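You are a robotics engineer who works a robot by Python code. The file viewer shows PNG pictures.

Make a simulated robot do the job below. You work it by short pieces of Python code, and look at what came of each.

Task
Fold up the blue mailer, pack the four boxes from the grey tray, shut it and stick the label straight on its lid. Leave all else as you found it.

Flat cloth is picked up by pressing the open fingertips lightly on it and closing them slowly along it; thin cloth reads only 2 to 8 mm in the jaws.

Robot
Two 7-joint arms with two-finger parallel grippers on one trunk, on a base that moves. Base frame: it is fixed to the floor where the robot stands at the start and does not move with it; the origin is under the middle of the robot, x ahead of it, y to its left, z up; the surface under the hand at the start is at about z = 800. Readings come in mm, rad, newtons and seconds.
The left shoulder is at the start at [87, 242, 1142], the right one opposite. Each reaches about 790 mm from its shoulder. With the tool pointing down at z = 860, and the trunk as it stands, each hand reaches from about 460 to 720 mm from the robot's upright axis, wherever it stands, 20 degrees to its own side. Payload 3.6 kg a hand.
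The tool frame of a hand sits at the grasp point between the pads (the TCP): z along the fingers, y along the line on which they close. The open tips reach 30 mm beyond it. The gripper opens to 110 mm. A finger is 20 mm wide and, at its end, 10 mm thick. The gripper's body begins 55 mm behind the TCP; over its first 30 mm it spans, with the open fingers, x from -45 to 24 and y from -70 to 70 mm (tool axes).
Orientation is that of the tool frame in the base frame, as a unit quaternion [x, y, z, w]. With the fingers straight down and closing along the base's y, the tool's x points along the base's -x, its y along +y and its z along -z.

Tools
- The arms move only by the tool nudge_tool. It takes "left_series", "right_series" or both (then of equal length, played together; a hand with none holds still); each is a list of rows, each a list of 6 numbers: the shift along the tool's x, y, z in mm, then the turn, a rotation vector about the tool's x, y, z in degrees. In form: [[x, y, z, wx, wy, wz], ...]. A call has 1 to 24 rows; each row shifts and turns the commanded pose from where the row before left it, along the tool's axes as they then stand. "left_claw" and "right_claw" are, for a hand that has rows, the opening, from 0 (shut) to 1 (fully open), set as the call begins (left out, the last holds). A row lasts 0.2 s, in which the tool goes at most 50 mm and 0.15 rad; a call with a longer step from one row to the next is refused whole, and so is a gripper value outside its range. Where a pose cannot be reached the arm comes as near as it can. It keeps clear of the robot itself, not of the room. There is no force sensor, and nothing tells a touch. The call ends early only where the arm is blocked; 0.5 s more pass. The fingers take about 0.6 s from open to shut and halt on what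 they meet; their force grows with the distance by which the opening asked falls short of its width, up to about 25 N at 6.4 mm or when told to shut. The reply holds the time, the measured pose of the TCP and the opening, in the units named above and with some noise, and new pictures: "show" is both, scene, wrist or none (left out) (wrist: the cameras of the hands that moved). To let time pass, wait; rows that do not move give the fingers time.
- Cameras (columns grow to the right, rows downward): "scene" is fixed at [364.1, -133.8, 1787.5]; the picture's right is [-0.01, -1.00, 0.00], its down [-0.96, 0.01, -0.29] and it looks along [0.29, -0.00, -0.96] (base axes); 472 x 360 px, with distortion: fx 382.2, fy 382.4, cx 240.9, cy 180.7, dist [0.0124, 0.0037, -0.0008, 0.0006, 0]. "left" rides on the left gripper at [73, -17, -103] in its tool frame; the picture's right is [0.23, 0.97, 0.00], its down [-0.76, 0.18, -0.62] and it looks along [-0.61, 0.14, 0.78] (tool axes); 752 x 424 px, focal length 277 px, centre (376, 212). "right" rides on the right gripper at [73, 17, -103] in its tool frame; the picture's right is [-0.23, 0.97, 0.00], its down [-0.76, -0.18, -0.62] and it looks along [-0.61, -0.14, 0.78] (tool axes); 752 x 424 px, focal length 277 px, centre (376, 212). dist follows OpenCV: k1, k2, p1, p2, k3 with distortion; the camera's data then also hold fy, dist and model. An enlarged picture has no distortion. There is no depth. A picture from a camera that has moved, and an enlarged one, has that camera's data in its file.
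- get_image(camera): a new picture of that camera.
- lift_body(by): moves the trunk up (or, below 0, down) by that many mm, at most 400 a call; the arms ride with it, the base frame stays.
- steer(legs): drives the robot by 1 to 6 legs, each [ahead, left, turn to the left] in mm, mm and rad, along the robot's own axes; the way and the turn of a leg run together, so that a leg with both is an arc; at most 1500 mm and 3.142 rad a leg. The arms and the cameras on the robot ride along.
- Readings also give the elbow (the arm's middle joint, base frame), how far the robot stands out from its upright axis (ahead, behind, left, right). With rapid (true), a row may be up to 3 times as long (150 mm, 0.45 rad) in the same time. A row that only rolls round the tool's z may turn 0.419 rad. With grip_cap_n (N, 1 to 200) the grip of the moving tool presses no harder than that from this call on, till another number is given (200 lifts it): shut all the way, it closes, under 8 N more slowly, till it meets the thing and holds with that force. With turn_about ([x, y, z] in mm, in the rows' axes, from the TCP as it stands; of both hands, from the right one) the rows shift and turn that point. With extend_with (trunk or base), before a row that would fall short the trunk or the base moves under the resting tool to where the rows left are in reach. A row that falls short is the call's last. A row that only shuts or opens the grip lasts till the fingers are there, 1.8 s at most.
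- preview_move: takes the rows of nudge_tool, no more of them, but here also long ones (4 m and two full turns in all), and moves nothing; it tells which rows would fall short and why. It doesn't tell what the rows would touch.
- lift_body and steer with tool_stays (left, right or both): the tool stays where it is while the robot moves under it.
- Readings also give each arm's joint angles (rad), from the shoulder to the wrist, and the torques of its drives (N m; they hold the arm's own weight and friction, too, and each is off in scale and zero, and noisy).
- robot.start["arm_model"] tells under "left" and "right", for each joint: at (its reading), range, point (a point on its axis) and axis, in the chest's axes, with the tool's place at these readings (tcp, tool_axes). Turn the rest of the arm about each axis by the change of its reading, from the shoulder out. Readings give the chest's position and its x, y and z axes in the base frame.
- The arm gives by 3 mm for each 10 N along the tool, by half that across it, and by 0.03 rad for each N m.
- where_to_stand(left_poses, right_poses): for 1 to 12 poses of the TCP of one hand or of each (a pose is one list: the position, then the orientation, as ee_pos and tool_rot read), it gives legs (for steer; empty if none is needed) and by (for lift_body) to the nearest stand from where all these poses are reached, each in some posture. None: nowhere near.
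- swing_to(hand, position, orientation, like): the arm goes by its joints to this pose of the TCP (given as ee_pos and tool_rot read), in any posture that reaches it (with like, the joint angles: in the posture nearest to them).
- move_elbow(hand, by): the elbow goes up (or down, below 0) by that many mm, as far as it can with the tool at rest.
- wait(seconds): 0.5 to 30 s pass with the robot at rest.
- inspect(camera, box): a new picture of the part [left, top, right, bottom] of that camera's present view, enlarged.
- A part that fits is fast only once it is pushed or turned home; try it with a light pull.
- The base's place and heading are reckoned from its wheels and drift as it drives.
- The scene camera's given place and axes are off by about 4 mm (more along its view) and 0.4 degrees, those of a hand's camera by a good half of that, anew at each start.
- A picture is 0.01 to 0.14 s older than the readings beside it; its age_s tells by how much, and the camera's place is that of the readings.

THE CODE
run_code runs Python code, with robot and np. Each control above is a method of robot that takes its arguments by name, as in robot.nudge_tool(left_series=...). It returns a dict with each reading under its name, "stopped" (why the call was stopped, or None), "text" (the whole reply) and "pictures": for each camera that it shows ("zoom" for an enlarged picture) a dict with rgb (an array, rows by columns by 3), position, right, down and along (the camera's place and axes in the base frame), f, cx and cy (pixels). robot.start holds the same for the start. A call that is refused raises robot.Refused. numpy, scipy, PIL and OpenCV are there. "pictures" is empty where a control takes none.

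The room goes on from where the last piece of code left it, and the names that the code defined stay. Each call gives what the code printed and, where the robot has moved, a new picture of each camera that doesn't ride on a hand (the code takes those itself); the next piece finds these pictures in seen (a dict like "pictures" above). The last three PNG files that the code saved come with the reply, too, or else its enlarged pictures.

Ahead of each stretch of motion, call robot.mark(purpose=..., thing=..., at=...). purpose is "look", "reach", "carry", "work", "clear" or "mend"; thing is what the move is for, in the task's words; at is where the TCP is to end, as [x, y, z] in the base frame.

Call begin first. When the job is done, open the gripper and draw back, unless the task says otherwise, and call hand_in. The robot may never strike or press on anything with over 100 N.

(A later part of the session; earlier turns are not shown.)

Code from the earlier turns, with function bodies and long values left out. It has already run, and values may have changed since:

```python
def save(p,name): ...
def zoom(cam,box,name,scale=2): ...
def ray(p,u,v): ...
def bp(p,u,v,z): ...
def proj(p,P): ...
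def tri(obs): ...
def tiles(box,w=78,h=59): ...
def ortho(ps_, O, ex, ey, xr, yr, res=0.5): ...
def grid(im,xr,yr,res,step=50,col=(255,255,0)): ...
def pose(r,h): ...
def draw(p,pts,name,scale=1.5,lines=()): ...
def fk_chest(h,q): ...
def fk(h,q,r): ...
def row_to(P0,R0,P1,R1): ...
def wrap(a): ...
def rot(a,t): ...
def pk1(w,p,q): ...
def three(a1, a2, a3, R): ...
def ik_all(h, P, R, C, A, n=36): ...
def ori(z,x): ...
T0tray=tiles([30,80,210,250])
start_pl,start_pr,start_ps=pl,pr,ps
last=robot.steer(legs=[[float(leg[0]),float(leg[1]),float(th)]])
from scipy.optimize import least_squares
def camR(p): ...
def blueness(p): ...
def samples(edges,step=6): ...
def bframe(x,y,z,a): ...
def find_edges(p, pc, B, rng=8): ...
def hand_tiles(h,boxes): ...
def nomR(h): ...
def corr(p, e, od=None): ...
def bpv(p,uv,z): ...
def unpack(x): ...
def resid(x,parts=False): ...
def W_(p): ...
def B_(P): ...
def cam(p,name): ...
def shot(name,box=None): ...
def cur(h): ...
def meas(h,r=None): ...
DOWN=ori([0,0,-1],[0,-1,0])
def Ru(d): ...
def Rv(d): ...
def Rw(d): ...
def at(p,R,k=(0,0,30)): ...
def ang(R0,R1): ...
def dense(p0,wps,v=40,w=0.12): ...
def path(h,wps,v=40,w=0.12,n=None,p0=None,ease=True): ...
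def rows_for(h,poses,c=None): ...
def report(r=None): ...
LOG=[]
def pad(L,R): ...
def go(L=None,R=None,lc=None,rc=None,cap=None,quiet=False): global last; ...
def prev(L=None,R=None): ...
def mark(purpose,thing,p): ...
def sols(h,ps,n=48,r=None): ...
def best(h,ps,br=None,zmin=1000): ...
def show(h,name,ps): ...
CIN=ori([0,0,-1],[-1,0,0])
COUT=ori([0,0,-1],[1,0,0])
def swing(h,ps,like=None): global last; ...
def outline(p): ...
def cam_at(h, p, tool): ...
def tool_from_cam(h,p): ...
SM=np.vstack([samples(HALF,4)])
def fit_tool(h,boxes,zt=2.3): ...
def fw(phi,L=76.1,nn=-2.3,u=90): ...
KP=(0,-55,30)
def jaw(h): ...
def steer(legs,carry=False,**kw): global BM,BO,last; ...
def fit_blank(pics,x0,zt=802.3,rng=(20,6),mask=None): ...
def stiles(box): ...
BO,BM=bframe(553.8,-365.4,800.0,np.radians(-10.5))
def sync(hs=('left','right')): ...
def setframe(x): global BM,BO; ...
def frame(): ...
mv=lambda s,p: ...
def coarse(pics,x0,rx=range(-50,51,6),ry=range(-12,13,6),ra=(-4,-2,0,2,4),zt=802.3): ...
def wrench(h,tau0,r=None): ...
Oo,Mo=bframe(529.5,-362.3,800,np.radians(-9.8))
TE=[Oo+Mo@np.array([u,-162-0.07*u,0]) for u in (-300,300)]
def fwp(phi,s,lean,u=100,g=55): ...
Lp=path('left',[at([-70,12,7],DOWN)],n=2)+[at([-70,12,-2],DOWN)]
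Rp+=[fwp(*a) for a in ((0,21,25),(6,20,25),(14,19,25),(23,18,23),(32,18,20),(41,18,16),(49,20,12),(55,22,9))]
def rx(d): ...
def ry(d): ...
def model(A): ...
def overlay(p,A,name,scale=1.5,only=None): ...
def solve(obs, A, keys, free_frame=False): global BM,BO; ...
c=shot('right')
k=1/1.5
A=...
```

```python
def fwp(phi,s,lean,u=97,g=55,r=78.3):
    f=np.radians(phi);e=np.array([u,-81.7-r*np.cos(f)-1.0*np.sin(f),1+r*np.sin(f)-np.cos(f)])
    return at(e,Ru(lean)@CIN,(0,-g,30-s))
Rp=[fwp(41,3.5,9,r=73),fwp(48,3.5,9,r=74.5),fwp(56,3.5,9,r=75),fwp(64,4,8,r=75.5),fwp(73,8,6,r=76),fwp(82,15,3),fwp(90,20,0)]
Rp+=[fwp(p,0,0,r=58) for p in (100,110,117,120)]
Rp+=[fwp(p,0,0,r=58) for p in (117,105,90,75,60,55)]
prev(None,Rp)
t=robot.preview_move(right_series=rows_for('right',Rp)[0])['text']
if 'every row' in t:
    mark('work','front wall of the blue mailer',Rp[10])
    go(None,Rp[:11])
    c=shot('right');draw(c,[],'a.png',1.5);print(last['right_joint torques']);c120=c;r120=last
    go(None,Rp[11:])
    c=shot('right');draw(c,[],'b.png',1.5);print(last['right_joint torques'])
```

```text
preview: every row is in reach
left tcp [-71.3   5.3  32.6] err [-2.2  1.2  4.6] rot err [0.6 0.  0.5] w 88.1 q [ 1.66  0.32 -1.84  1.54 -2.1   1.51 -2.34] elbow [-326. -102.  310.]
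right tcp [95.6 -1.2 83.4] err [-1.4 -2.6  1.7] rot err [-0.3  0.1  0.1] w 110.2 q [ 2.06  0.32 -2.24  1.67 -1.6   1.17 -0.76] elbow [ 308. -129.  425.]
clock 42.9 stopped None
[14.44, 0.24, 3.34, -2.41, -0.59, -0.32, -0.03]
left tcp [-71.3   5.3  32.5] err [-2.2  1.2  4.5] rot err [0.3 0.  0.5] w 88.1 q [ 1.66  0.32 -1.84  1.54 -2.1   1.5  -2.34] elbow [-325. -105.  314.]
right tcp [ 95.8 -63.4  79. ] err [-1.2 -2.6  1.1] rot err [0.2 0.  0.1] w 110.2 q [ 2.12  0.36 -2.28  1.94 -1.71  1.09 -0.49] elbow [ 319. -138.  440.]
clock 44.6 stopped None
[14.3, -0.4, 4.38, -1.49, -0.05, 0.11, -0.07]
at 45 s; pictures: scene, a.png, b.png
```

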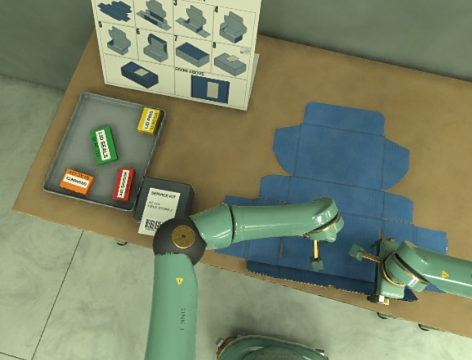

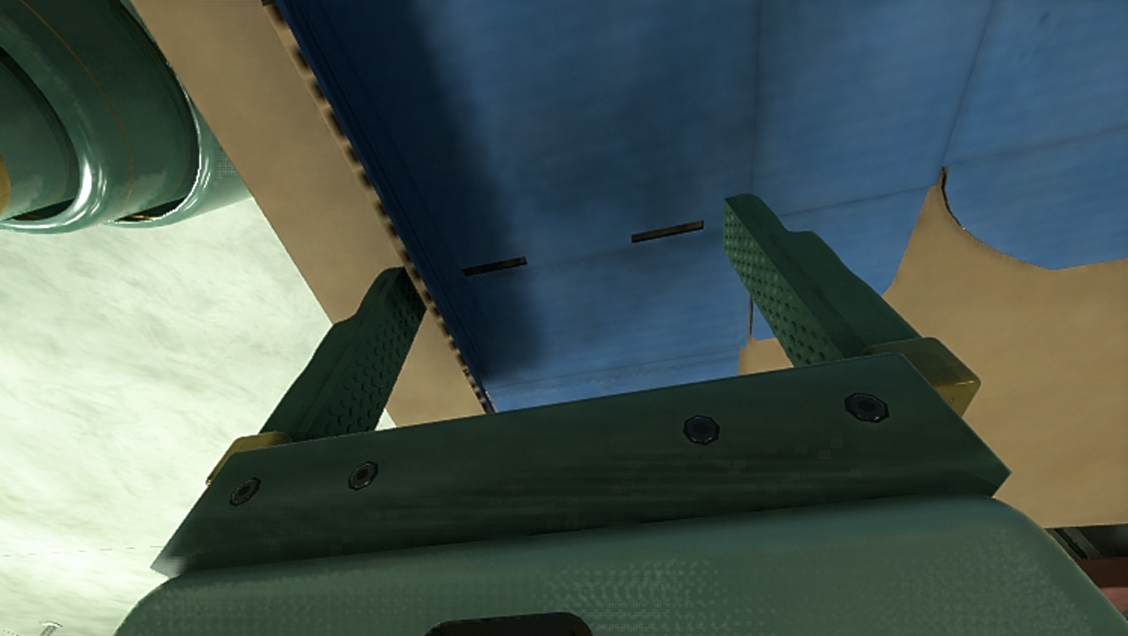

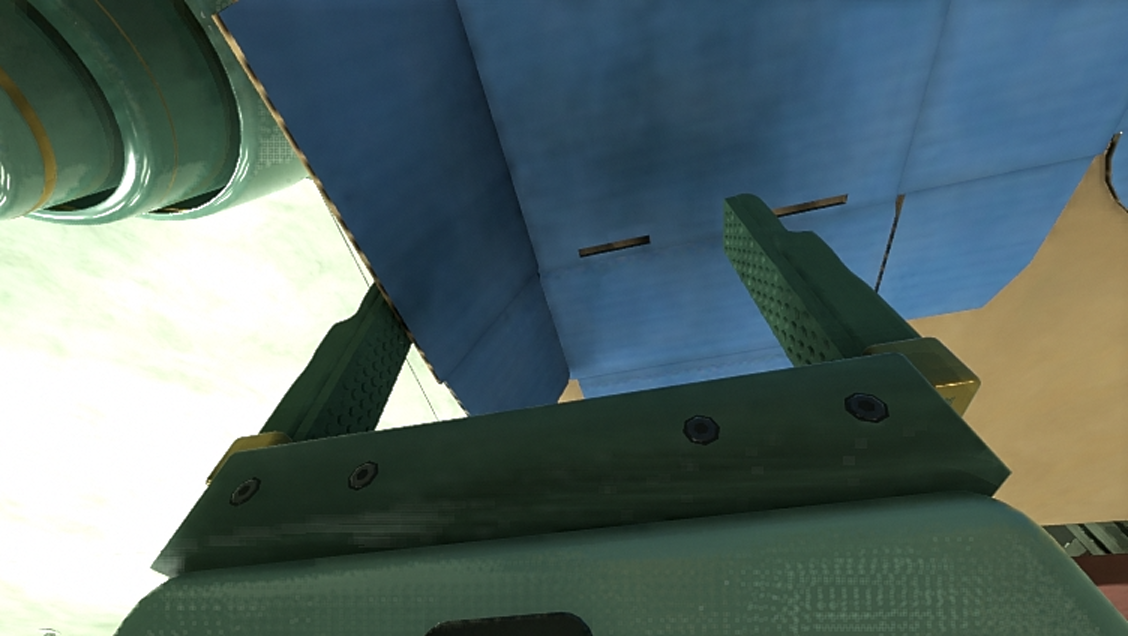

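```python
k=1/1.5
A=solve([(c,441*k,383*k,'F',1),(c,218*k,13*k,'F',0),(c,579*k,250*k,'slotr-1',3),(c,649*k,236*k,'slotr-1',0),(c,846*k,195*k,'slotr1',3),(c,986*k,307*k,'ber',3)],{'F':60},['F'],True)
overlay(c,A,'a.png');print(meas('right')[0]+meas('right')[1]@np.array(KP),tool_from_cam('right',c)[0]+[0,-55,-30],model(A)['F'][1])
f1=frame()
A2=solve([(c120,277*k,4*k,'F',0),(c120,463*k,270*k,'slotr-1',3),(c120,526*k,258*k,'slotr-1',0),(c120,703*k,221*k,'slotr1',3),(c120,632*k,235*k,'slotr1',0),(c120,1054*k,270*k,'dr',6)],{'F':115},['F'],True)
overlay(c120,A2,'b.png');setframe(f1)
z=shot('right',[215,160,340,260]);draw(z,[],'c.png',1.5)
```

```text
{'F': 63.9} frame [ 503.8 -359.9] -9.61 rms 0.38
[  95.9494 -119.605    48.8452] [  96.6391 -118.2188   48.3066] [ 125.5    -116.1916   72.2938]
{'F': 118.0} frame [ 502.1 -361.1] -9.42 rms 0.28
at 45 s; pictures: a.png, b.png, c.png
```

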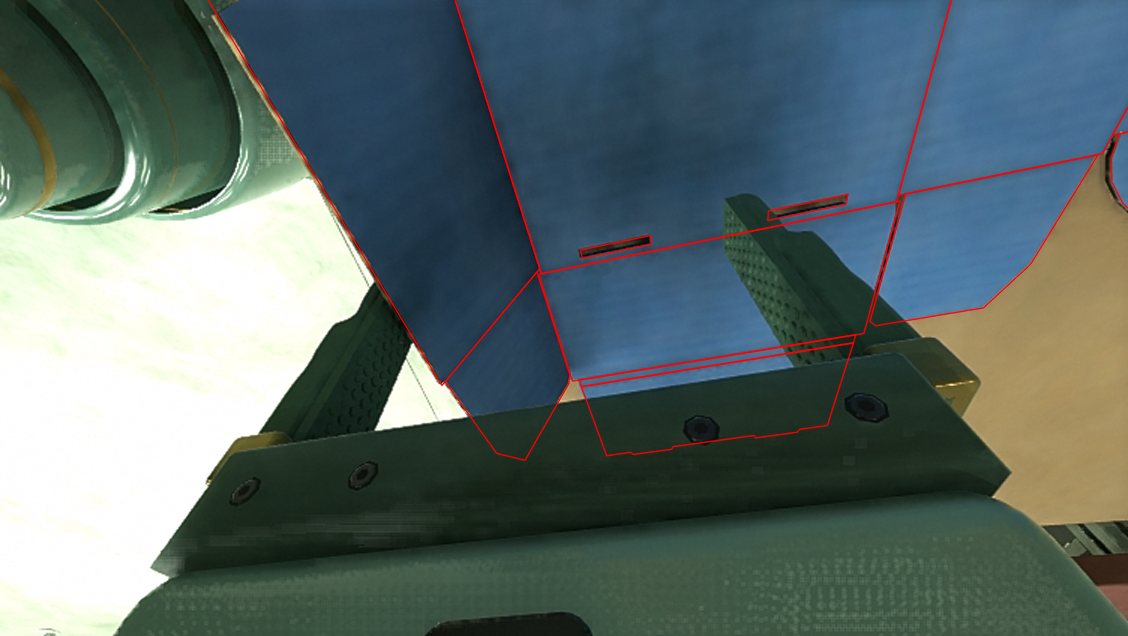

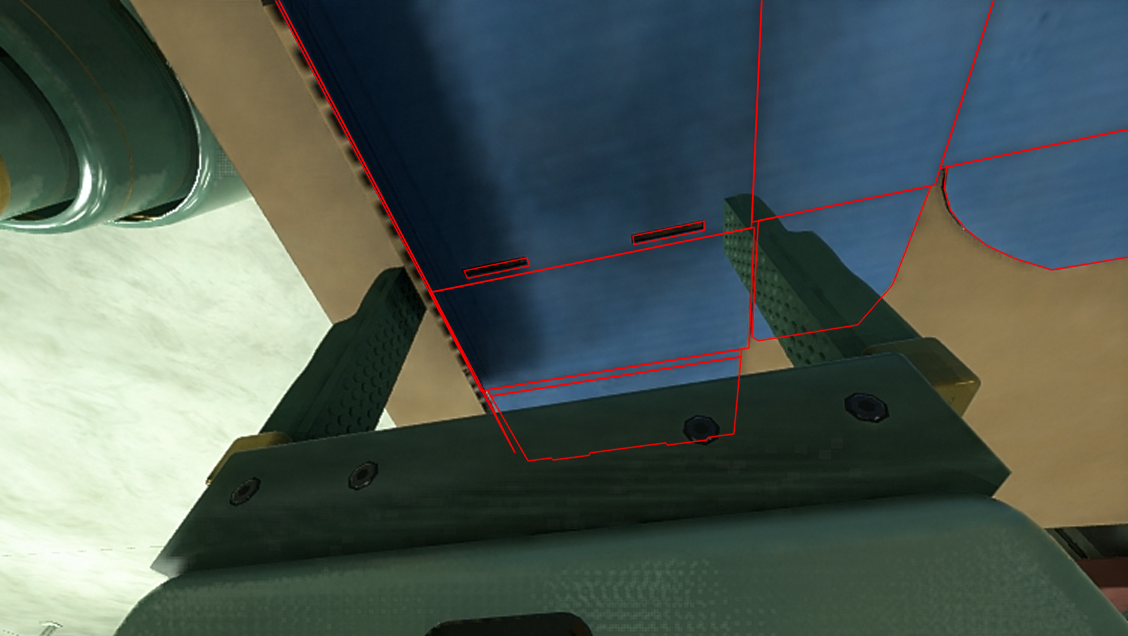

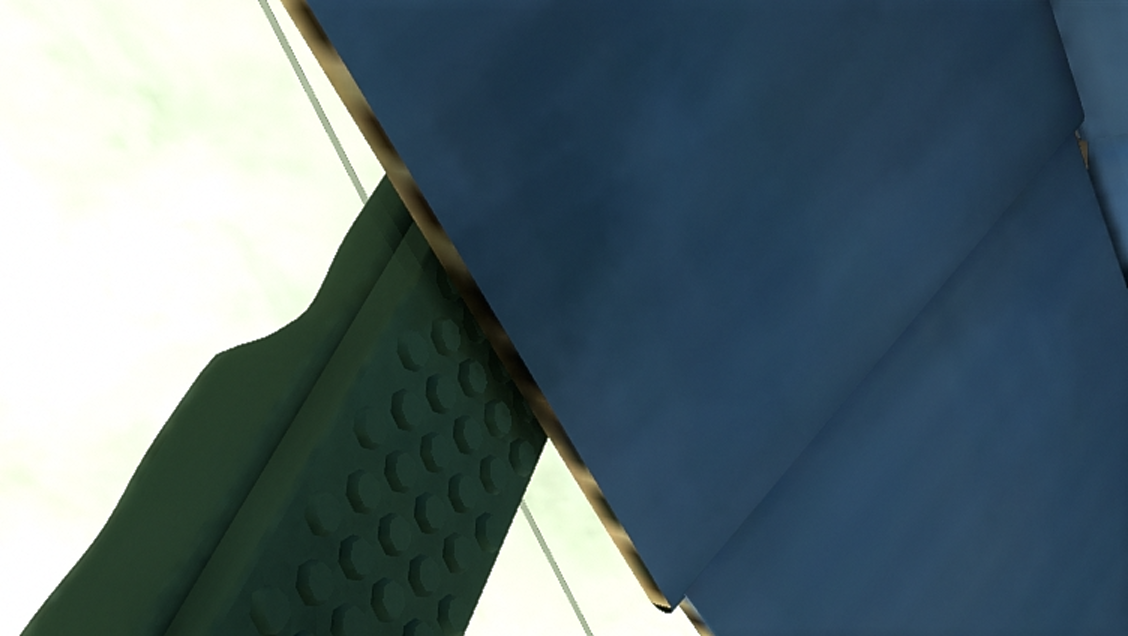

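```python
Rp=[fwp(p,s,l) for p,s,l in ((54,21,2),(42,18,5),(32,15,8),(27,14,9))]
mark('look','front wall of the blue mailer',Rp[-1])
go(None,Rp)
c=shot('right');overlay(c,{'F':45},'a.png');print(last['right_joint torques'])
```

```text
left tcp [-70.3   5.3  32.5] err [-2.2  1.2  4.5] rot err [0.3 0.  0.5] w 88.1 q [ 1.66  0.32 -1.84  1.54 -2.1   1.51 -2.34] elbow [-326. -102.  310.]
right tcp [  97.6 -101.6   61.6] err [ 0.6 -1.5  1.5] rot err [0.  0.  0.1] w 110.1 q [ 2.1   0.37 -2.31  2.17 -2.12  1.08 -0.07] elbow [ 324. -142.  431.]
clock 45.8 stopped None
[12.56, 0.15, 3.74, -0.22, -0.18, -0.04, 0.01]
at 46 s; pictures: scene, a.png
```

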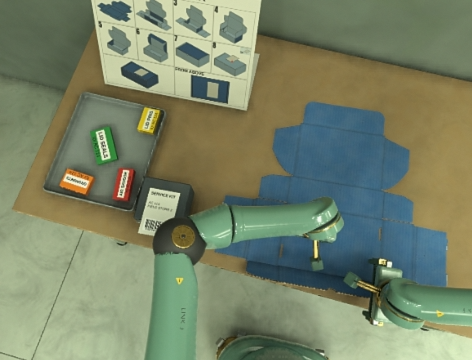

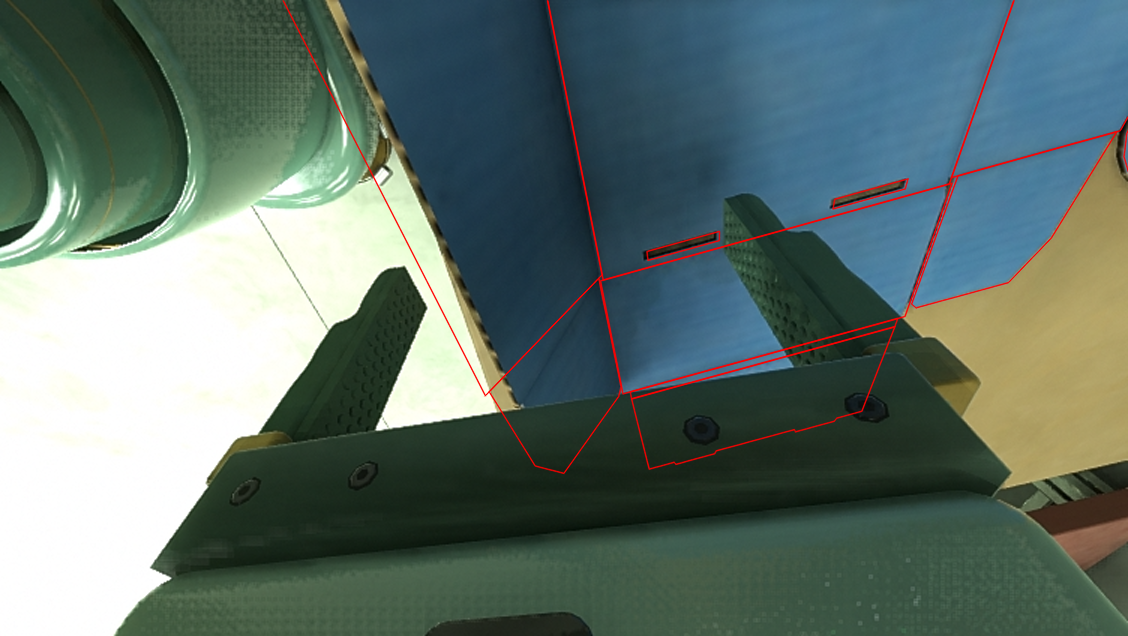

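```python
def solve_line(obs,A,keys):
    # obs: (picture,u,v,panel,i,j): the pixel lies on the edge from vertex i to j
    def f(x):
        A2=dict(A);A2.update(zip(keys,x));m=model(A2);out=[]
        for p,u,v,k_,i,j in obs:
            o,d=ray(p,u,v);a_,b_=W_(m[k_][i]),W_(m[k_][j]);n=np.cross(d,b_-a_);out.append((a_-o)@n/np.linalg.norm(n))
        return out
    s=least_squares(f,[A.get(k_,0.) for k_ in keys]);A=dict(A);A.update(zip(keys,s.x));print({k_:round(float(A[k_]),1) for k_ in keys},np.round(s.fun,2));return A
A=solve_line([(c,338*k,0,'F',0,1),(c,520*k,405*k,'F',0,1)],{'F':60},['F'])
overlay(c,A,'a.png')
for hh,(cm,r) in enumerate(LOG[-4:]): print(r['right_joint torques'],r['right_joint angles'])
```

```text
{'F': 56.6} [-0.2  0.2]
[14.9, 0.31, 5.45, -3.89, -0.94, -0.72, 0.28] [2.169, 0.361, -2.307, 2.159, -1.998, 1.066, -0.108]
[14.44, 0.24, 3.34, -2.41, -0.59, -0.32, -0.03] [2.065, 0.323, -2.244, 1.672, -1.597, 1.169, -0.763]
[14.3, -0.4, 4.38, -1.49, -0.05, 0.11, -0.07] [2.117, 0.361, -2.281, 1.941, -1.714, 1.086, -0.489]
[12.56, 0.15, 3.74, -0.22, -0.18, -0.04, 0.01] [2.096, 0.368, -2.306, 2.173, -2.122, 1.079, -0.07]
at 46 s; pictures: a.png
```

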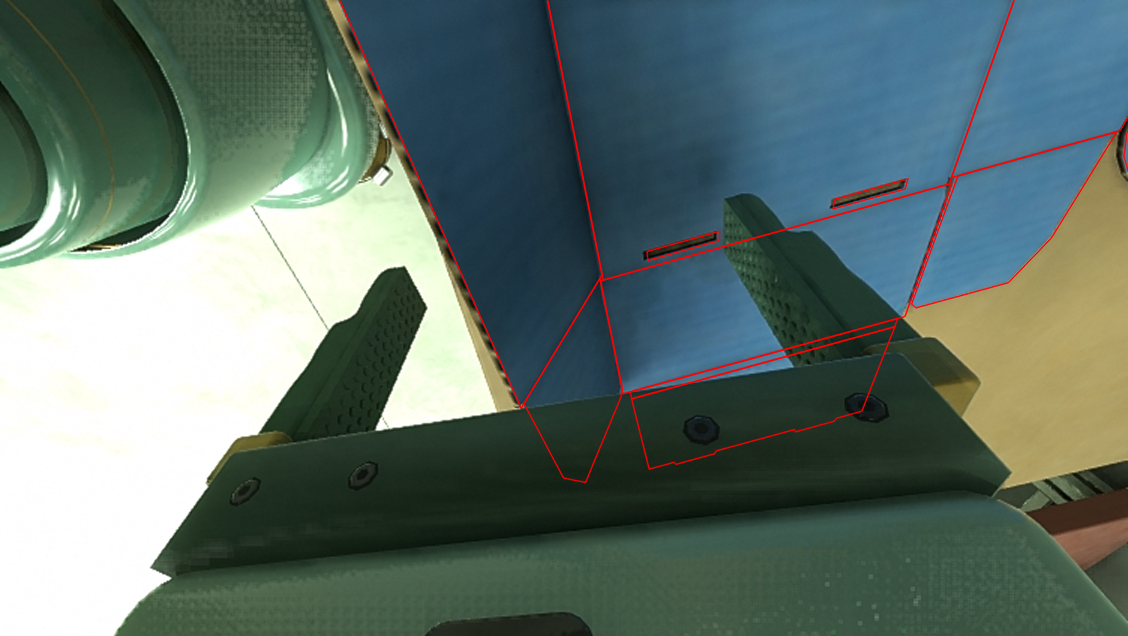

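```python
Rp=[fwp(42,18,6,u=101),fwp(58,20,3,u=106),fwp(74,20,1,u=108),fwp(90,19,0,u=108)]
Rp+=[fwp(p,0,0,r=59,u=108) for p in (106,122,136,147,153,154)]
n1=len(Rp)
Rp+=[fwp(p,0,0,r=59,u=108) for p in (150,138,120,100,80)]+[at([108,-112,62],CIN,KP),at([112,-120,80],CIN,KP),at([115,-122,90],CIN,KP)]
t=robot.preview_move(right_series=rows_for('right',Rp)[0])['text'];print(t)
if 'every row' in t:
    mark('work','front wall of the blue mailer',Rp[n1-1])
    go(None,Rp[:n1])
    c150=shot('right');overlay(c150,{'F':152},'a.png');print(last['right_joint torques'])
    mark('clear','front wall of the blue mailer',Rp[-1])
    go(None,Rp[n1:])
    c=shot('right');overlay(c,{'F':90},'b.png');print(last['right_joint torques'])
```

```text
every row is in reach
left tcp [-70.3   4.8  31.9] err [-2.2  0.7  3.9] rot err [0.7 0.  0.4] w 88.1 q [ 1.66  0.32 -1.84  1.54 -2.1   1.51 -2.34] elbow [-323. -101.  309.]
right tcp [107.4  20.8  65. ] err [-0.6 -5.1  7.2] rot err [-1.9  0.1  0.3] w 110.2 q [ 1.97  0.33 -2.19  1.52 -1.62  1.25 -0.92] elbow [ 309. -127.  394.]
clock 48.0 stopped None
[12.11, -1.19, 2.84, -3.2, -1.06, -1.71, 0.07]
left tcp [-70.3   4.9  31.8] err [-2.2  0.8  3.8] rot err [0.3 0.  0.5] w 88.1 q [ 1.66  0.32 -1.84  1.54 -2.1   1.51 -2.34] elbow [-323. -101.  309.]
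right tcp [114.4 -69.  120.6] err [-0.6 -2.   0.6] rot err [0.1 0.2 0.1] w 110.1 q [ 2.17  0.49 -2.18  2.01 -1.73  1.24 -0.59] elbow [ 351. -158.  445.]
clock 50.1 stopped None
[13.04, -1.12, 4.45, -1.47, -0.01, 0.12, -0.05]
at 50 s; pictures: scene, a.png, b.png
```

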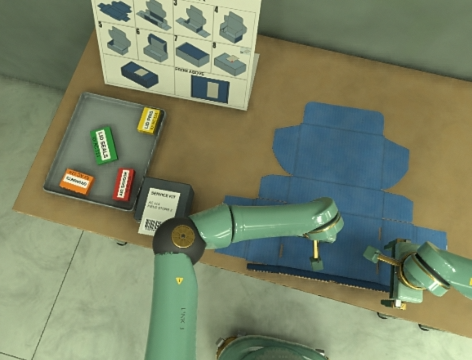

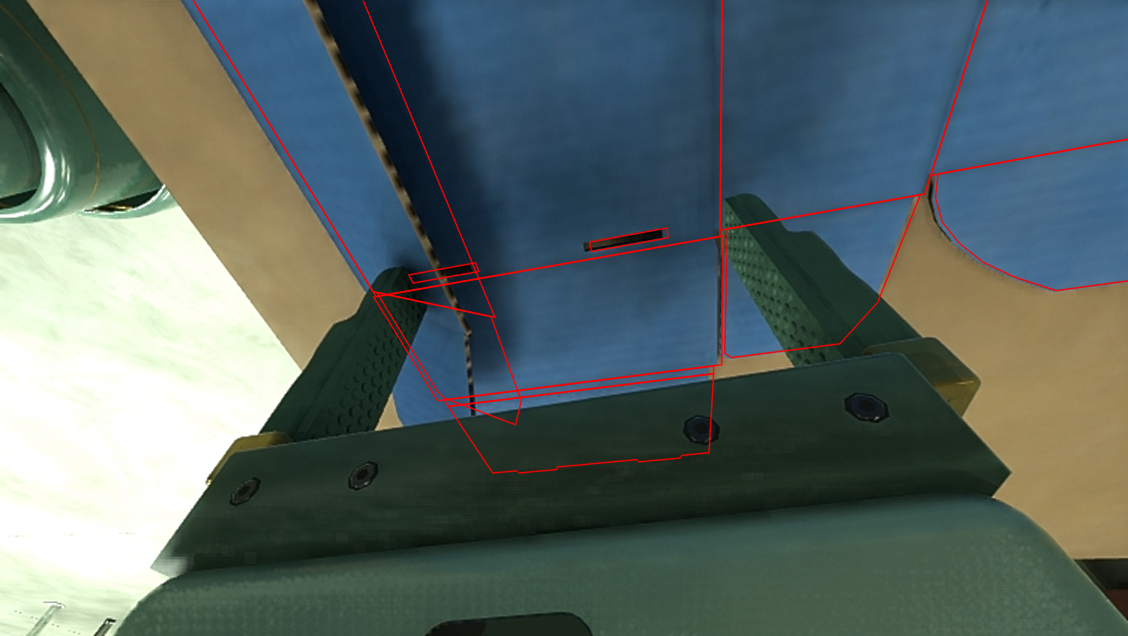

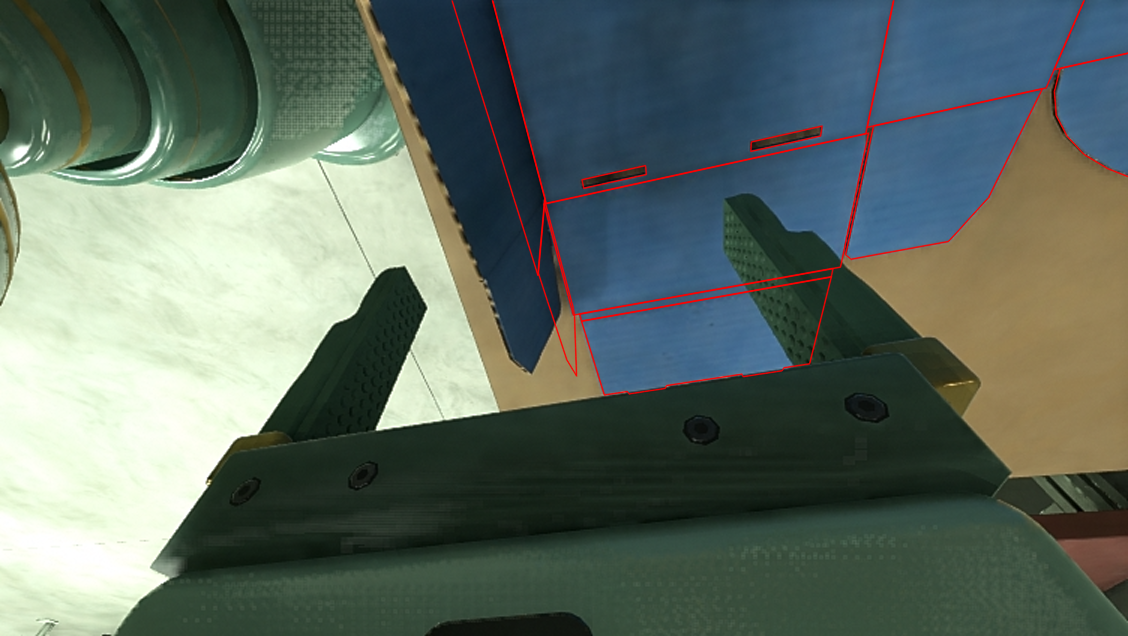

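```python
f1=frame()
A150=solve([(c150,470*k,331*k,'F',1),(c150,584*k,243*k,'slotr1',0),(c150,661*k,229*k,'slotr1',3),(c150,1053*k,293*k,'dr',6)],{'F':140},['F'],True)
A150=solve_line([(c150,315*k,0,'F',0,1),(c150,474*k,400*k,'fer',4,5)],A150,['F','fer'])
overlay(c150,A150,'a.png');setframe(f1)
A=solve_line([(c,368*k,0,'F',0,1),(c,455*k,215*k,'F',0,1),(c,513*k,357*k,'fer',4,5)],{'F':70},['F','fer'])
overlay(c,A,'b.png')
s=shot('scene',[225,225,425,320]);overlay(s,A,'c.png',2.4)
```

```text
{'F': 144.6} frame [ 502.3 -359.4] -9.84 rms 0.47
{'F': 144.4, 'fer': -17.2} [-0.  0.]
{'F': 72.7, 'fer': -5.7} [ 0.23 -0.23 -0.  ]
at 50 s; pictures: a.png, b.png, c.png
```

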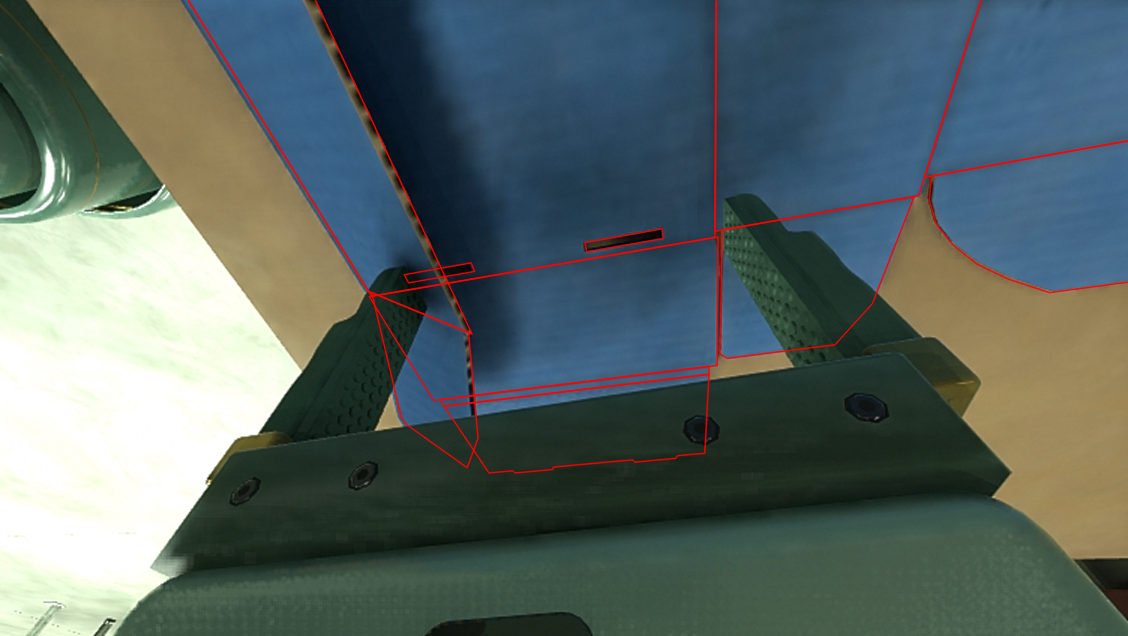

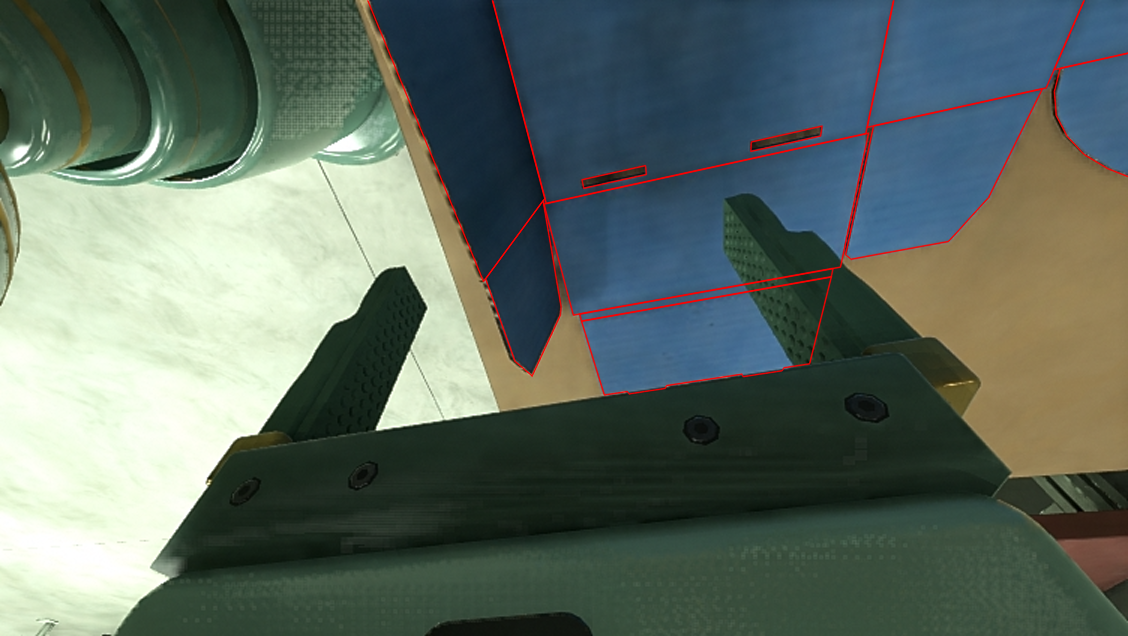

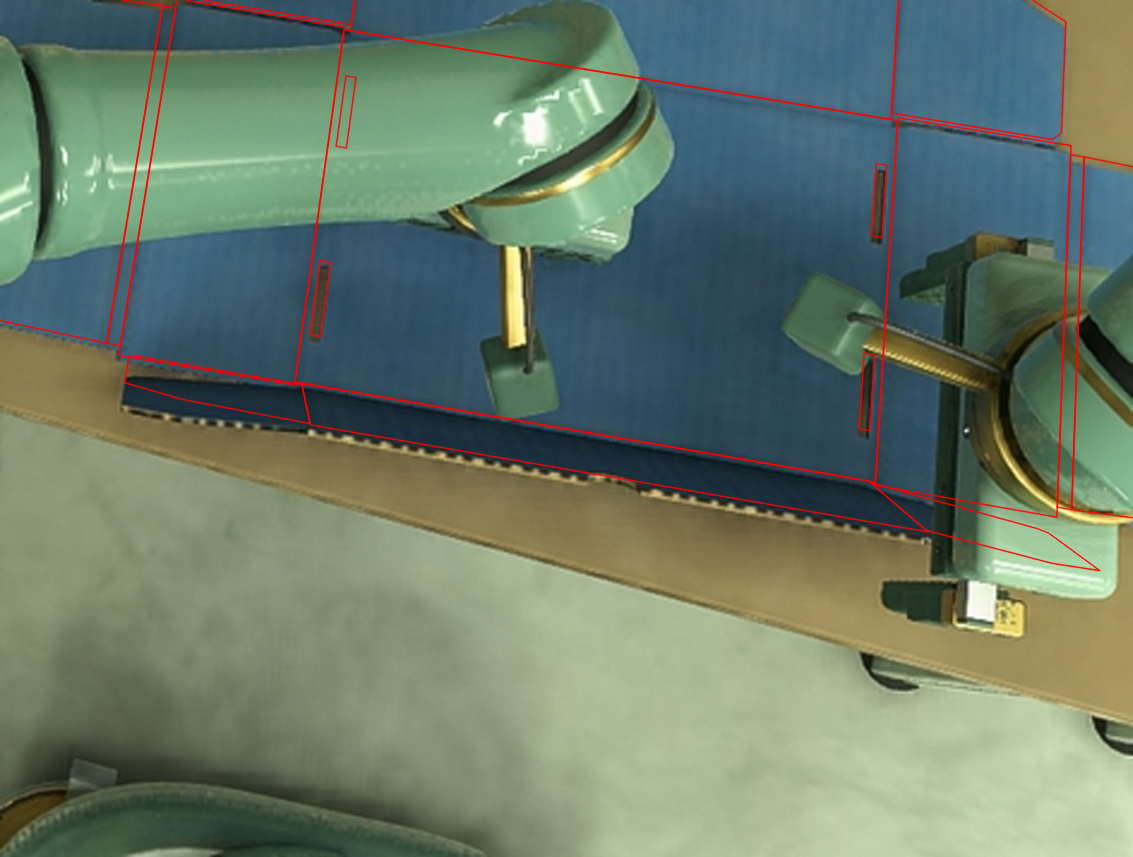

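```python
SM_all=SM.copy()
flat=lambda S:S[:,1]>-80
xs_=fit_blank(stiles([205,85,460,300]),frame(),rng=(10,5),mask=flat)
xl=fit_blank([shot('left',bx) for bx in ([0,200,250,340],[520,0,752,150],[520,150,752,320])],xs_,rng=(10,5),mask=flat)
xr_=fit_blank([shot('right',bx) for bx in ([350,150,560,280],[520,20,752,200])],xs_,rng=(10,5),mask=flat)
setframe([500.5,-360.3,np.radians(-9.7)])
print('table edge',[B_(p).round() for p in TE],'robot',B_([*last['robot x, y, heading'][:2],0]).round())
TT=[cam(p,'scene') for p in T0tray]
for z in (50,60,70): 
    s0=cam(start_ps,'scene');print(z,'dispenser top',[B_(bp(s0,u,v,800+z)).round() for u,v in ((145,176.7),(190,184.3),(181,226),(134,218))],'label',[B_(bp(s0,u,v,800+z)).round() for u,v in ((138.5,233),(169,239))])
def track(h,poses,q=None,verbose=True):
    q=np.array(last[h+'_joint angles']) if q is None else q;out=[]
    for ps_ in poses:
        s=sols(h,ps_,72)
        if not s: out.append(None);print('  unreachable',ps_[0].round());continue
        t=min(s,key=lambda t:((t[0]-q)**2).sum()+3*max(0,0.35-t[1])**2*4)
        if verbose: print('  ',ps_[0].round(),t[0].round(2),'m',round(t[1],2),'dq',np.abs(t[0]-q).max().round(2),'elbow',B_(t[2]).round())
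        q=t[0];out.append(t)
    return out
def T_of(R=np.eye(3),about=(0,0,0),shift=(0,0,0)):
    T=np.eye(4);a=np.array(about,float);T[:3,:3]=R;T[:3,3]=a-R@a+np.array(shift);return T
def app(T,ps_): return (T[:3,:3]@ps_[0]+T[:3,3],T[:3,:3]@ps_[1])
def lidT(B,L): return T_of(Ru(B),(0,81.7,1))@T_of(Ru(L),(0,159.5,1))
YW=15
RG0=ori([-np.cos(np.radians(YW)),np.sin(np.radians(YW)),0],[0,1,0])
GR=at([103,233,1],RG0)            # right grip on the flat lid, blank frame
Troll=T_of(Rv(-15),(-128,0,0),(0,-55,0));Tsh=T_of(shift=(0,-55,0))
pre=app(Troll,(GR[0]-RG0[:,2]*105,RG0))
P1=path('right',[at([260,-20,150],Rw(-45)@Rv(30)@CIN),pre,app(Troll,GR)],v=60,w=0.25)
P1+=[app(T_of(Rv(-r),(-128,0,0),(0,-55,0))@lidT(B,L),GR) for r,B,L in ((12,15,0),(6,30,0),(0,50,0),(0,70,0),(0,90,0),(0,110,-10),(0,130,-28),(0,90,-7))]
tr=track('right',P1)
```

```text
n 365 med 0.11 [ 500.6 -359.3] -9.78
n 35 med 0.07 [ 500.6 -361.1] -9.77
n 49 med 0.18 [ 506.  -359.4] -10.22
table edge [array([-303., -112.,    0.]), array([ 297., -155.,    0.])] robot [ -27. -497. -800.]
50 dispenser top [array([-498.,   77.,   50.]), array([-380.,   77.,   50.]), array([-380.,  -32.,   50.]), array([-499.,  -32.,   50.])] label [array([-479.,  -67.,   50.]), array([-402.,  -69.,   50.])]
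60 dispenser top [array([-495.,   75.,   60.]), array([-378.,   74.,   60.]), array([-378.,  -34.,   60.]), array([-496.,  -34.,   60.])] label [array([-476.,  -68.,   60.]), array([-399.,  -70.,   60.])]
70 dispenser top [array([-492.,   72.,   70.]), array([-376.,   72.,   70.]), array([-376.,  -35.,   70.]), array([-493.,  -35.,   70.])] label [array([-473.,  -69.,   70.]), array([-397.,  -71.,   70.])]
   [143. -63. 132.] [ 2.22  0.62 -2.22  2.07 -1.72  1.19 -0.55] m 0.35 dq 0.13 elbow [ 389. -177.  451.]
   [197. -57. 152.] [ 2.22  0.91 -2.16  2.13 -1.79  1.23 -0.54] m 0.38 dq 0.3 elbow [ 458. -232.  426.]
   [241. -48. 167.] [ 2.24  1.12 -2.15  2.14 -1.78  1.2  -0.51] m 0.38 dq 0.21 elbow [ 495. -281.  406.]
   [267. -37. 175.] [ 2.29  1.24 -2.2   2.13 -1.76  1.09 -0.4 ] m 0.37 dq 0.12 elbow [ 511. -313.  395.]
   [270. -23. 175.] [ 2.12  1.28 -2.03  2.06 -1.68  1.04 -0.33] m 0.45 dq 0.17 elbow [ 515. -318.  375.]
   [268.   1. 168.] [ 2.02  1.22 -1.99  1.89 -1.39  0.99 -0.42] m 0.58 dq 0.29 elbow [ 509. -299.  370.]
   [262.  32. 155.] [ 1.88  1.13 -1.92  1.68 -1.1   0.98 -0.54] m 0.65 dq 0.28 elbow [ 496. -271.  357.]
   [254.  67. 138.] [ 1.74  1.01 -1.86  1.44 -0.84  1.03 -0.66] m 0.71 dq 0.26 elbow [ 476. -239.  336.]
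   [244. 101. 121.] [ 1.62  0.88 -1.81  1.17 -0.63  1.14 -0.76] m 0.75 dq 0.26 elbow [ 448. -208.  309.]
   [230. 130. 104.] [ 1.51  0.72 -1.78  0.9  -0.46  1.28 -0.81] m 0.79 dq 0.27 elbow [ 413. -182.  279.]
   [210. 150.  89.] [ 1.43  0.58 -1.74  0.68 -0.39  1.37 -0.82] m 0.65 dq 0.22 elbow [ 376. -164.  254.]
   [155. 164.  75.] [ 1.42  0.45 -1.77  0.61 -0.32  1.3  -0.81] m 0.57 dq 0.14 elbow [ 338. -148.  244.]
   [123. 170.  68.] [ 1.39  0.37 -1.73  0.56 -0.35  1.26 -0.78] m 0.52 dq 0.08 elbow [ 314. -142.  236.]
   [118. 165.  91.] [ 1.37  0.4  -1.64  0.62 -0.34  1.3  -1.06] m 0.58 dq 0.28 elbow [ 323. -146.  233.]
   [123. 151. 100.] [ 1.3   0.4  -1.55  0.58 -0.33  1.45 -1.42] m 0.55 dq 0.36 elbow [ 323. -153.  217.]
   [132. 119. 111.] [ 1.22  0.47 -1.45  0.7  -0.32  1.57 -1.84] m 0.67 dq 0.42 elbow [ 343. -171.  202.]
   [132.  76. 136.] [ 1.15  0.63 -1.32  1.03 -0.38  1.47 -2.11] m 0.89 dq 0.33 elbow [ 387. -200.  198.]
   [132.  27. 145.] [ 1.08  0.74 -1.29  1.26 -0.4   1.45 -2.45] m 0.55 dq 0.34 elbow [ 416. -225.  198.]
   [132. -11. 139.] [ 1.01  0.81 -1.26  1.4  -0.43  1.42 -2.63] m 0.37 dq 0.18 elbow [ 432. -247.  194.]
   [132. -37. 125.] [ 0.94  0.85 -1.24  1.47 -0.45  1.41 -2.69] m 0.31 dq 0.07 elbow [ 440. -263.  187.]
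   [132.  35. 144.] [ 1.09  0.73 -1.29  1.24 -0.38  1.42 -2.32] m 0.68 dq 0.37 elbow [ 414. -223.  198.]
at 50 s; pictures: 273_zoom.png, 274_zoom.png, 275_zoom.png
```

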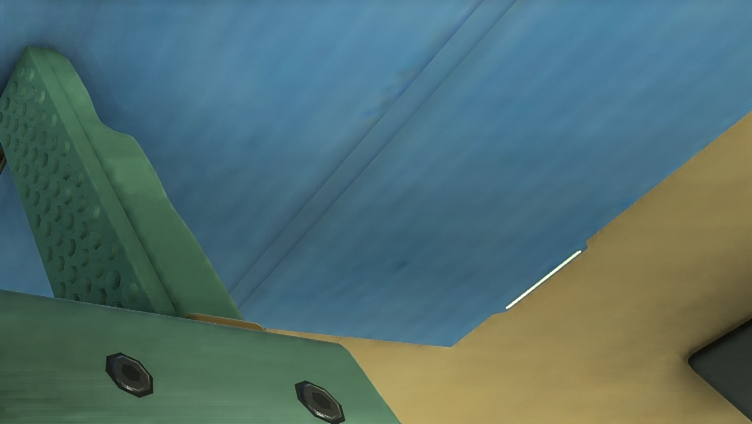

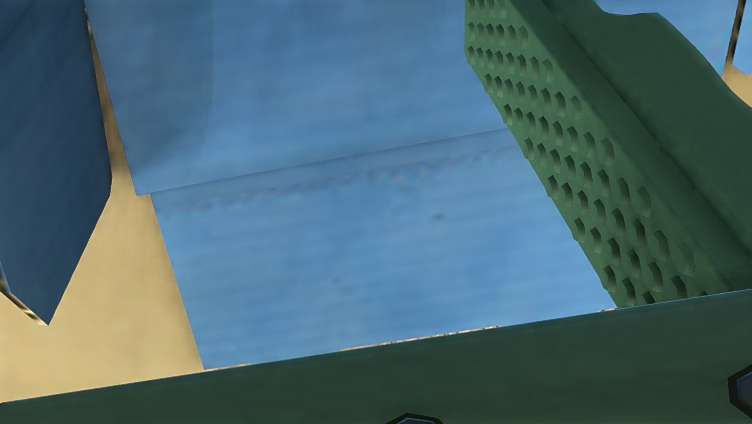

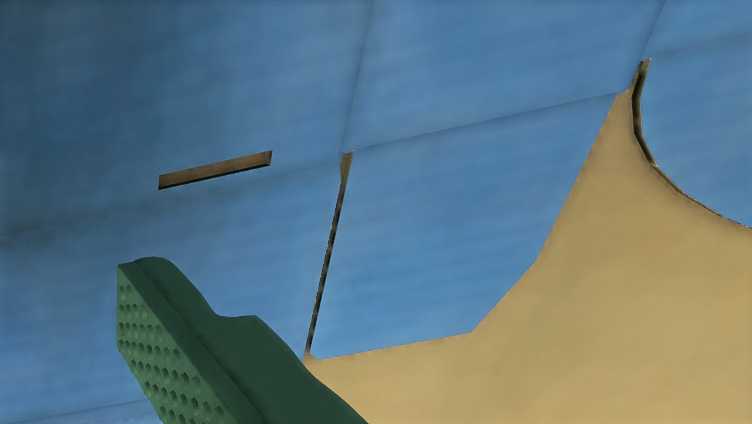

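```python
SH=(60,-70,0)
Troll=T_of(Rv(-15),(-128,0,0),SH)
pre=app(Troll,(GR[0]-RG0[:,2]*110,RG0))
Rp=path('right',[at([270,-30,150],Rw(-45)@Rv(30)@CIN),pre],v=42,w=0.135)
def fgrip(phi,r=35,u=-40):
    f=np.radians(phi);return at([u,-81.7-r*np.cos(f)-np.sin(f),1+r*np.sin(f)],Ru(90-phi)@COUT)
# left: rise, turn camera inward, come over the wall
Lp=path('left',[at([-70,5,45],Rw(10)@DOWN),at([-62,-30,100],Rw(50)@DOWN),fgrip(76,100),fgrip(73,62)],v=35,w=0.135)
print(len(Lp),len(Rp))
Lp=[Lp[0]]*0+Lp
for i,(l,r) in enumerate(zip(*pad(Lp,Rp))): 
    if i%2==0: print(i,'Ltip',(l[0]+l[1][:,2]*30).round(),'Lcam',(l[0]+l[1]@[73,-17,-103]).round(),'Rtip',(r[0]+r[1][:,2]*30).round(),'Rcam',(r[0]+r[1]@[73,17,-103]).round())
prev(Lp,Rp)
```

```text
15 19
0 Ltip [-70.   7.  14.] Lcam [-51. -66. 147.] Rtip [129. -63.  97.] Rcam [ 62. -44. 233.]
2 Ltip [-70.   3.  57.] Lcam [-34. -63. 190.] Rtip [190. -57. 121.] Rcam [147. -35. 266.]
4 Ltip [-67.  -8.  84.] Lcam [-16. -62. 217.] Rtip [240. -47. 139.] Rcam [222. -27. 289.]
6 Ltip [-63. -24.  99.] Lcam [  1. -64. 232.] Rtip [268. -34. 149.] Rcam [275. -21. 301.]
8 Ltip [-57. -47. 100.] Lcam [ 13. -77. 233.] Rtip [268. -22. 150.] Rcam [305.  -1. 297.]
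10 Ltip [-46. -84. 100.] Lcam [  26. -108.  232.] Rtip [265.  -3. 147.] Rcam [333.  32. 279.]
12 Ltip [ -40. -107.   98.] Lcam [  33. -123.  231.] Rtip [263.  24. 139.] Rcam [360.  68. 249.]
14 Ltip [ -40. -101.   60.] Lcam [  33. -123.  192.] Rtip [260.  59. 126.] Rcam [381. 105. 207.]
16 Ltip [ -40. -101.   60.] Lcam [  33. -123.  192.] Rtip [258. 100. 107.] Rcam [397. 143. 155.]
18 Ltip [ -40. -101.   60.] Lcam [  33. -123.  192.] Rtip [258. 135.  88.] Rcam [404. 171. 110.]
preview: every row is in reach
at 50 s; pictures: scene
```

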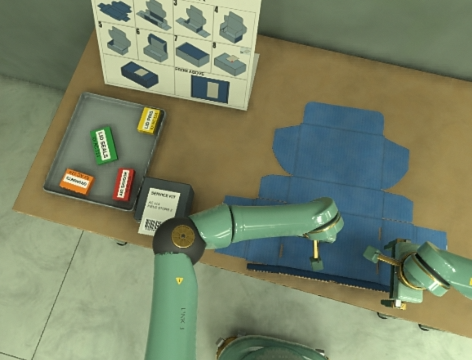

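```python
Lp=path('left',[at([-70,5,45],Rw(10)@DOWN),at([-62,-30,100],Rw(50)@DOWN),fgrip(76,100),fgrip(73,35)],n=19)
mark('reach','front wall of the blue mailer',Lp[-1])
go(Lp,Rp,lc=0.35,rc=0.6)
c=shot('left');overlay(c,A,'a.png')
c=shot('right');overlay(c,A,'b.png')
```

```text
STOPPED clock: 50.8
left_ee_pos: [521.7, -291.1, 832.7]
left_tool_rot: [0.104, 0.995, 0.0, 0.001]
left_gripper_width: 59.1
left_joint angles: [1.663, 0.321, -1.838, 1.545, -2.098, 1.513, -2.339]
left_joint torques: [19.55, -1.01, 5.74, 0.08, 0.09, -0.06, -0.08]
left_elbow: [455.0, -25.2, 1110.0]
right_ee_pos: [417.0, -461.6, 922.6]
right_tool_rot: [0.768, 0.641, 0.003, 0.0]
right_gripper_width: 66.7
right_joint angles: [2.171, 0.496, -2.182, 2.016, -1.731, 1.248, -0.583]
right_joint torques: [13.2, -0.26, 4.43, -1.34, -0.01, 0.13, -0.05]
right_elbow: [285.5, -681.6, 1248.0]
left joints allow a turn about the tool's z of: [0.698, -5.76]
right joints allow a turn about the tool's z of: [3.665, -2.443]
trunk travel left (down, up): [-263.0, 500.0]
robot x, y, heading: [15.6, -249.5, -0.203]
stands out: [563.0, 301.0, 384.0, 440.0]
chest position: [80.1, -264.7, 1149.5]
chest axes: [[0.9627, -0.1988, -0.1835], [0.2021, 0.9794, -0.0011], [0.1799, -0.036, 0.983]]
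stopped in row 2 (left hand): the arm was blocked; the commanded pose is now the measured one
left tcp [-71.8   9.2  32.7] err [-31.8 110.9 -30.5] rot err [-13.1  13.8 -91.5] w 59.1 q [ 1.66  0.32 -1.84  1.54 -2.1   1.51 -2.34] elbow [-323. -101.  310.]
right tcp [113.9 -65.2 122.6] err [-171.6 -192.    26.8] rot err [ 48.9 -69.4  84.1] w 66.7 q [ 2.17  0.5  -2.18  2.02 -1.73  1.25 -0.58] elbow [ 353. -158.  448.]
clock 50.8 stopped stopped in row 2 (left hand): the arm was blocked; the commanded pose is now the measured one
Traceback (most recent call last):
  File "code46", line 4, in <module>
    go(Lp,Rp,lc=0.35,rc=0.6)
    ~~^^^^^^^^^^^^^^^^^^^^^^
  File "code15", line 70, in go
    print('STOPPED',last['text']);report();raise RuntimeError('stopped')
                                           ^^^^^^^^^^^^^^^^^^^^^^^^^^^^^
RuntimeError: stopped
at 51 s; pictures: scene
```

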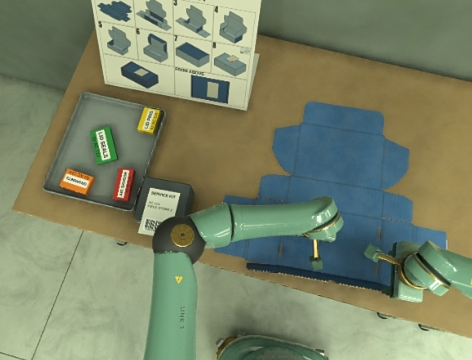

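```python
sync()
_go=go
def go(*a,**k):
    try: _go(*a,**k)
    except RuntimeError:
        sync();raise
print(cur('left')[0],cur('right')[0])
c=shot('left');overlay(c,A,'a.png')
```

```text
[-72.1321   8.3543  32.8154] [113.6597 -64.9079 122.6804]
at 51 s; pictures: a.png
```

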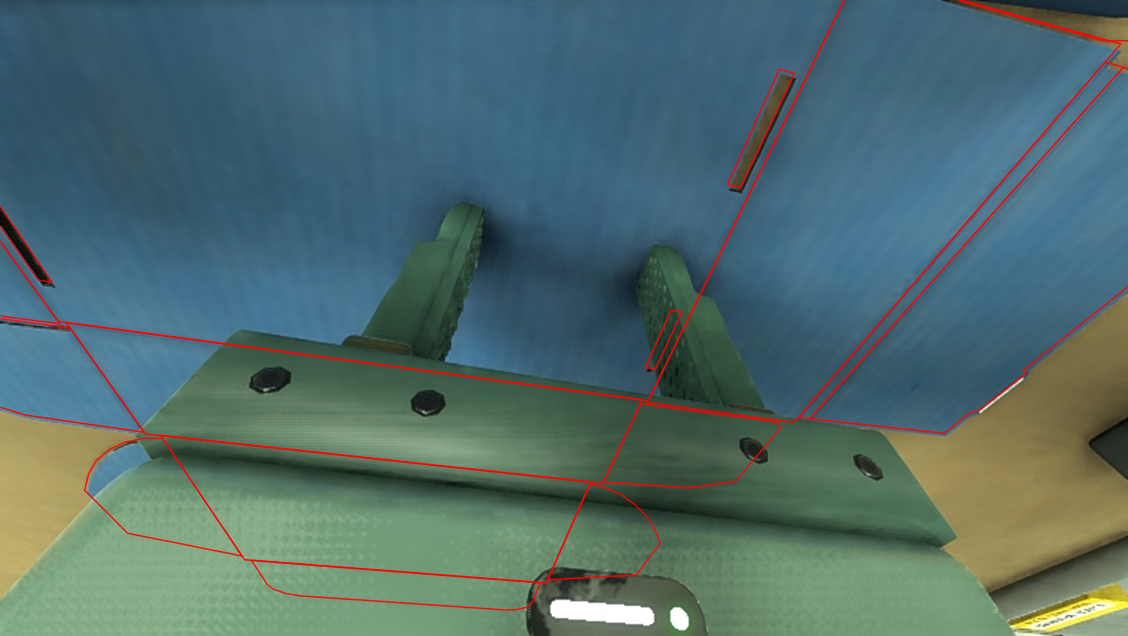

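```python
Rp=path('right',[at([270,-30,150],Rw(-45)@Rv(30)@CIN),pre],v=42,w=0.135)
Lp=path('left',[at([-71,7,45],Rw(10)@DOWN),at([-62,-30,102],Rw(50)@DOWN),fgrip(76,103),fgrip(73,35)],n=len(Rp))
mark('reach','front wall of the blue mailer',Lp[-1])
go(Lp,Rp)
c=shot('left');overlay(c,A,'a.png')
c=shot('right');overlay(c,A,'b.png')
```

```text
left tcp [ -38.1 -100.1   62.9] err [ 1.9  1.5 -0.3] rot err [0.4 0.4 0.2] w 59.1 q [ 1.66  0.28 -1.84  2.1  -2.64  1.78 -0.18] elbow [-312.  -98.  312.]
right tcp [288.4 126.   94.1] err [ 2.9 -0.8 -1.7] rot err [0.1 0.3 0.2] w 66.7 q [ 1.44  0.67 -1.8   0.58 -0.43  1.62 -0.96] elbow [ 402. -178.  258.]
clock 55.2 stopped None
at 55 s; pictures: scene, a.png, b.png
```

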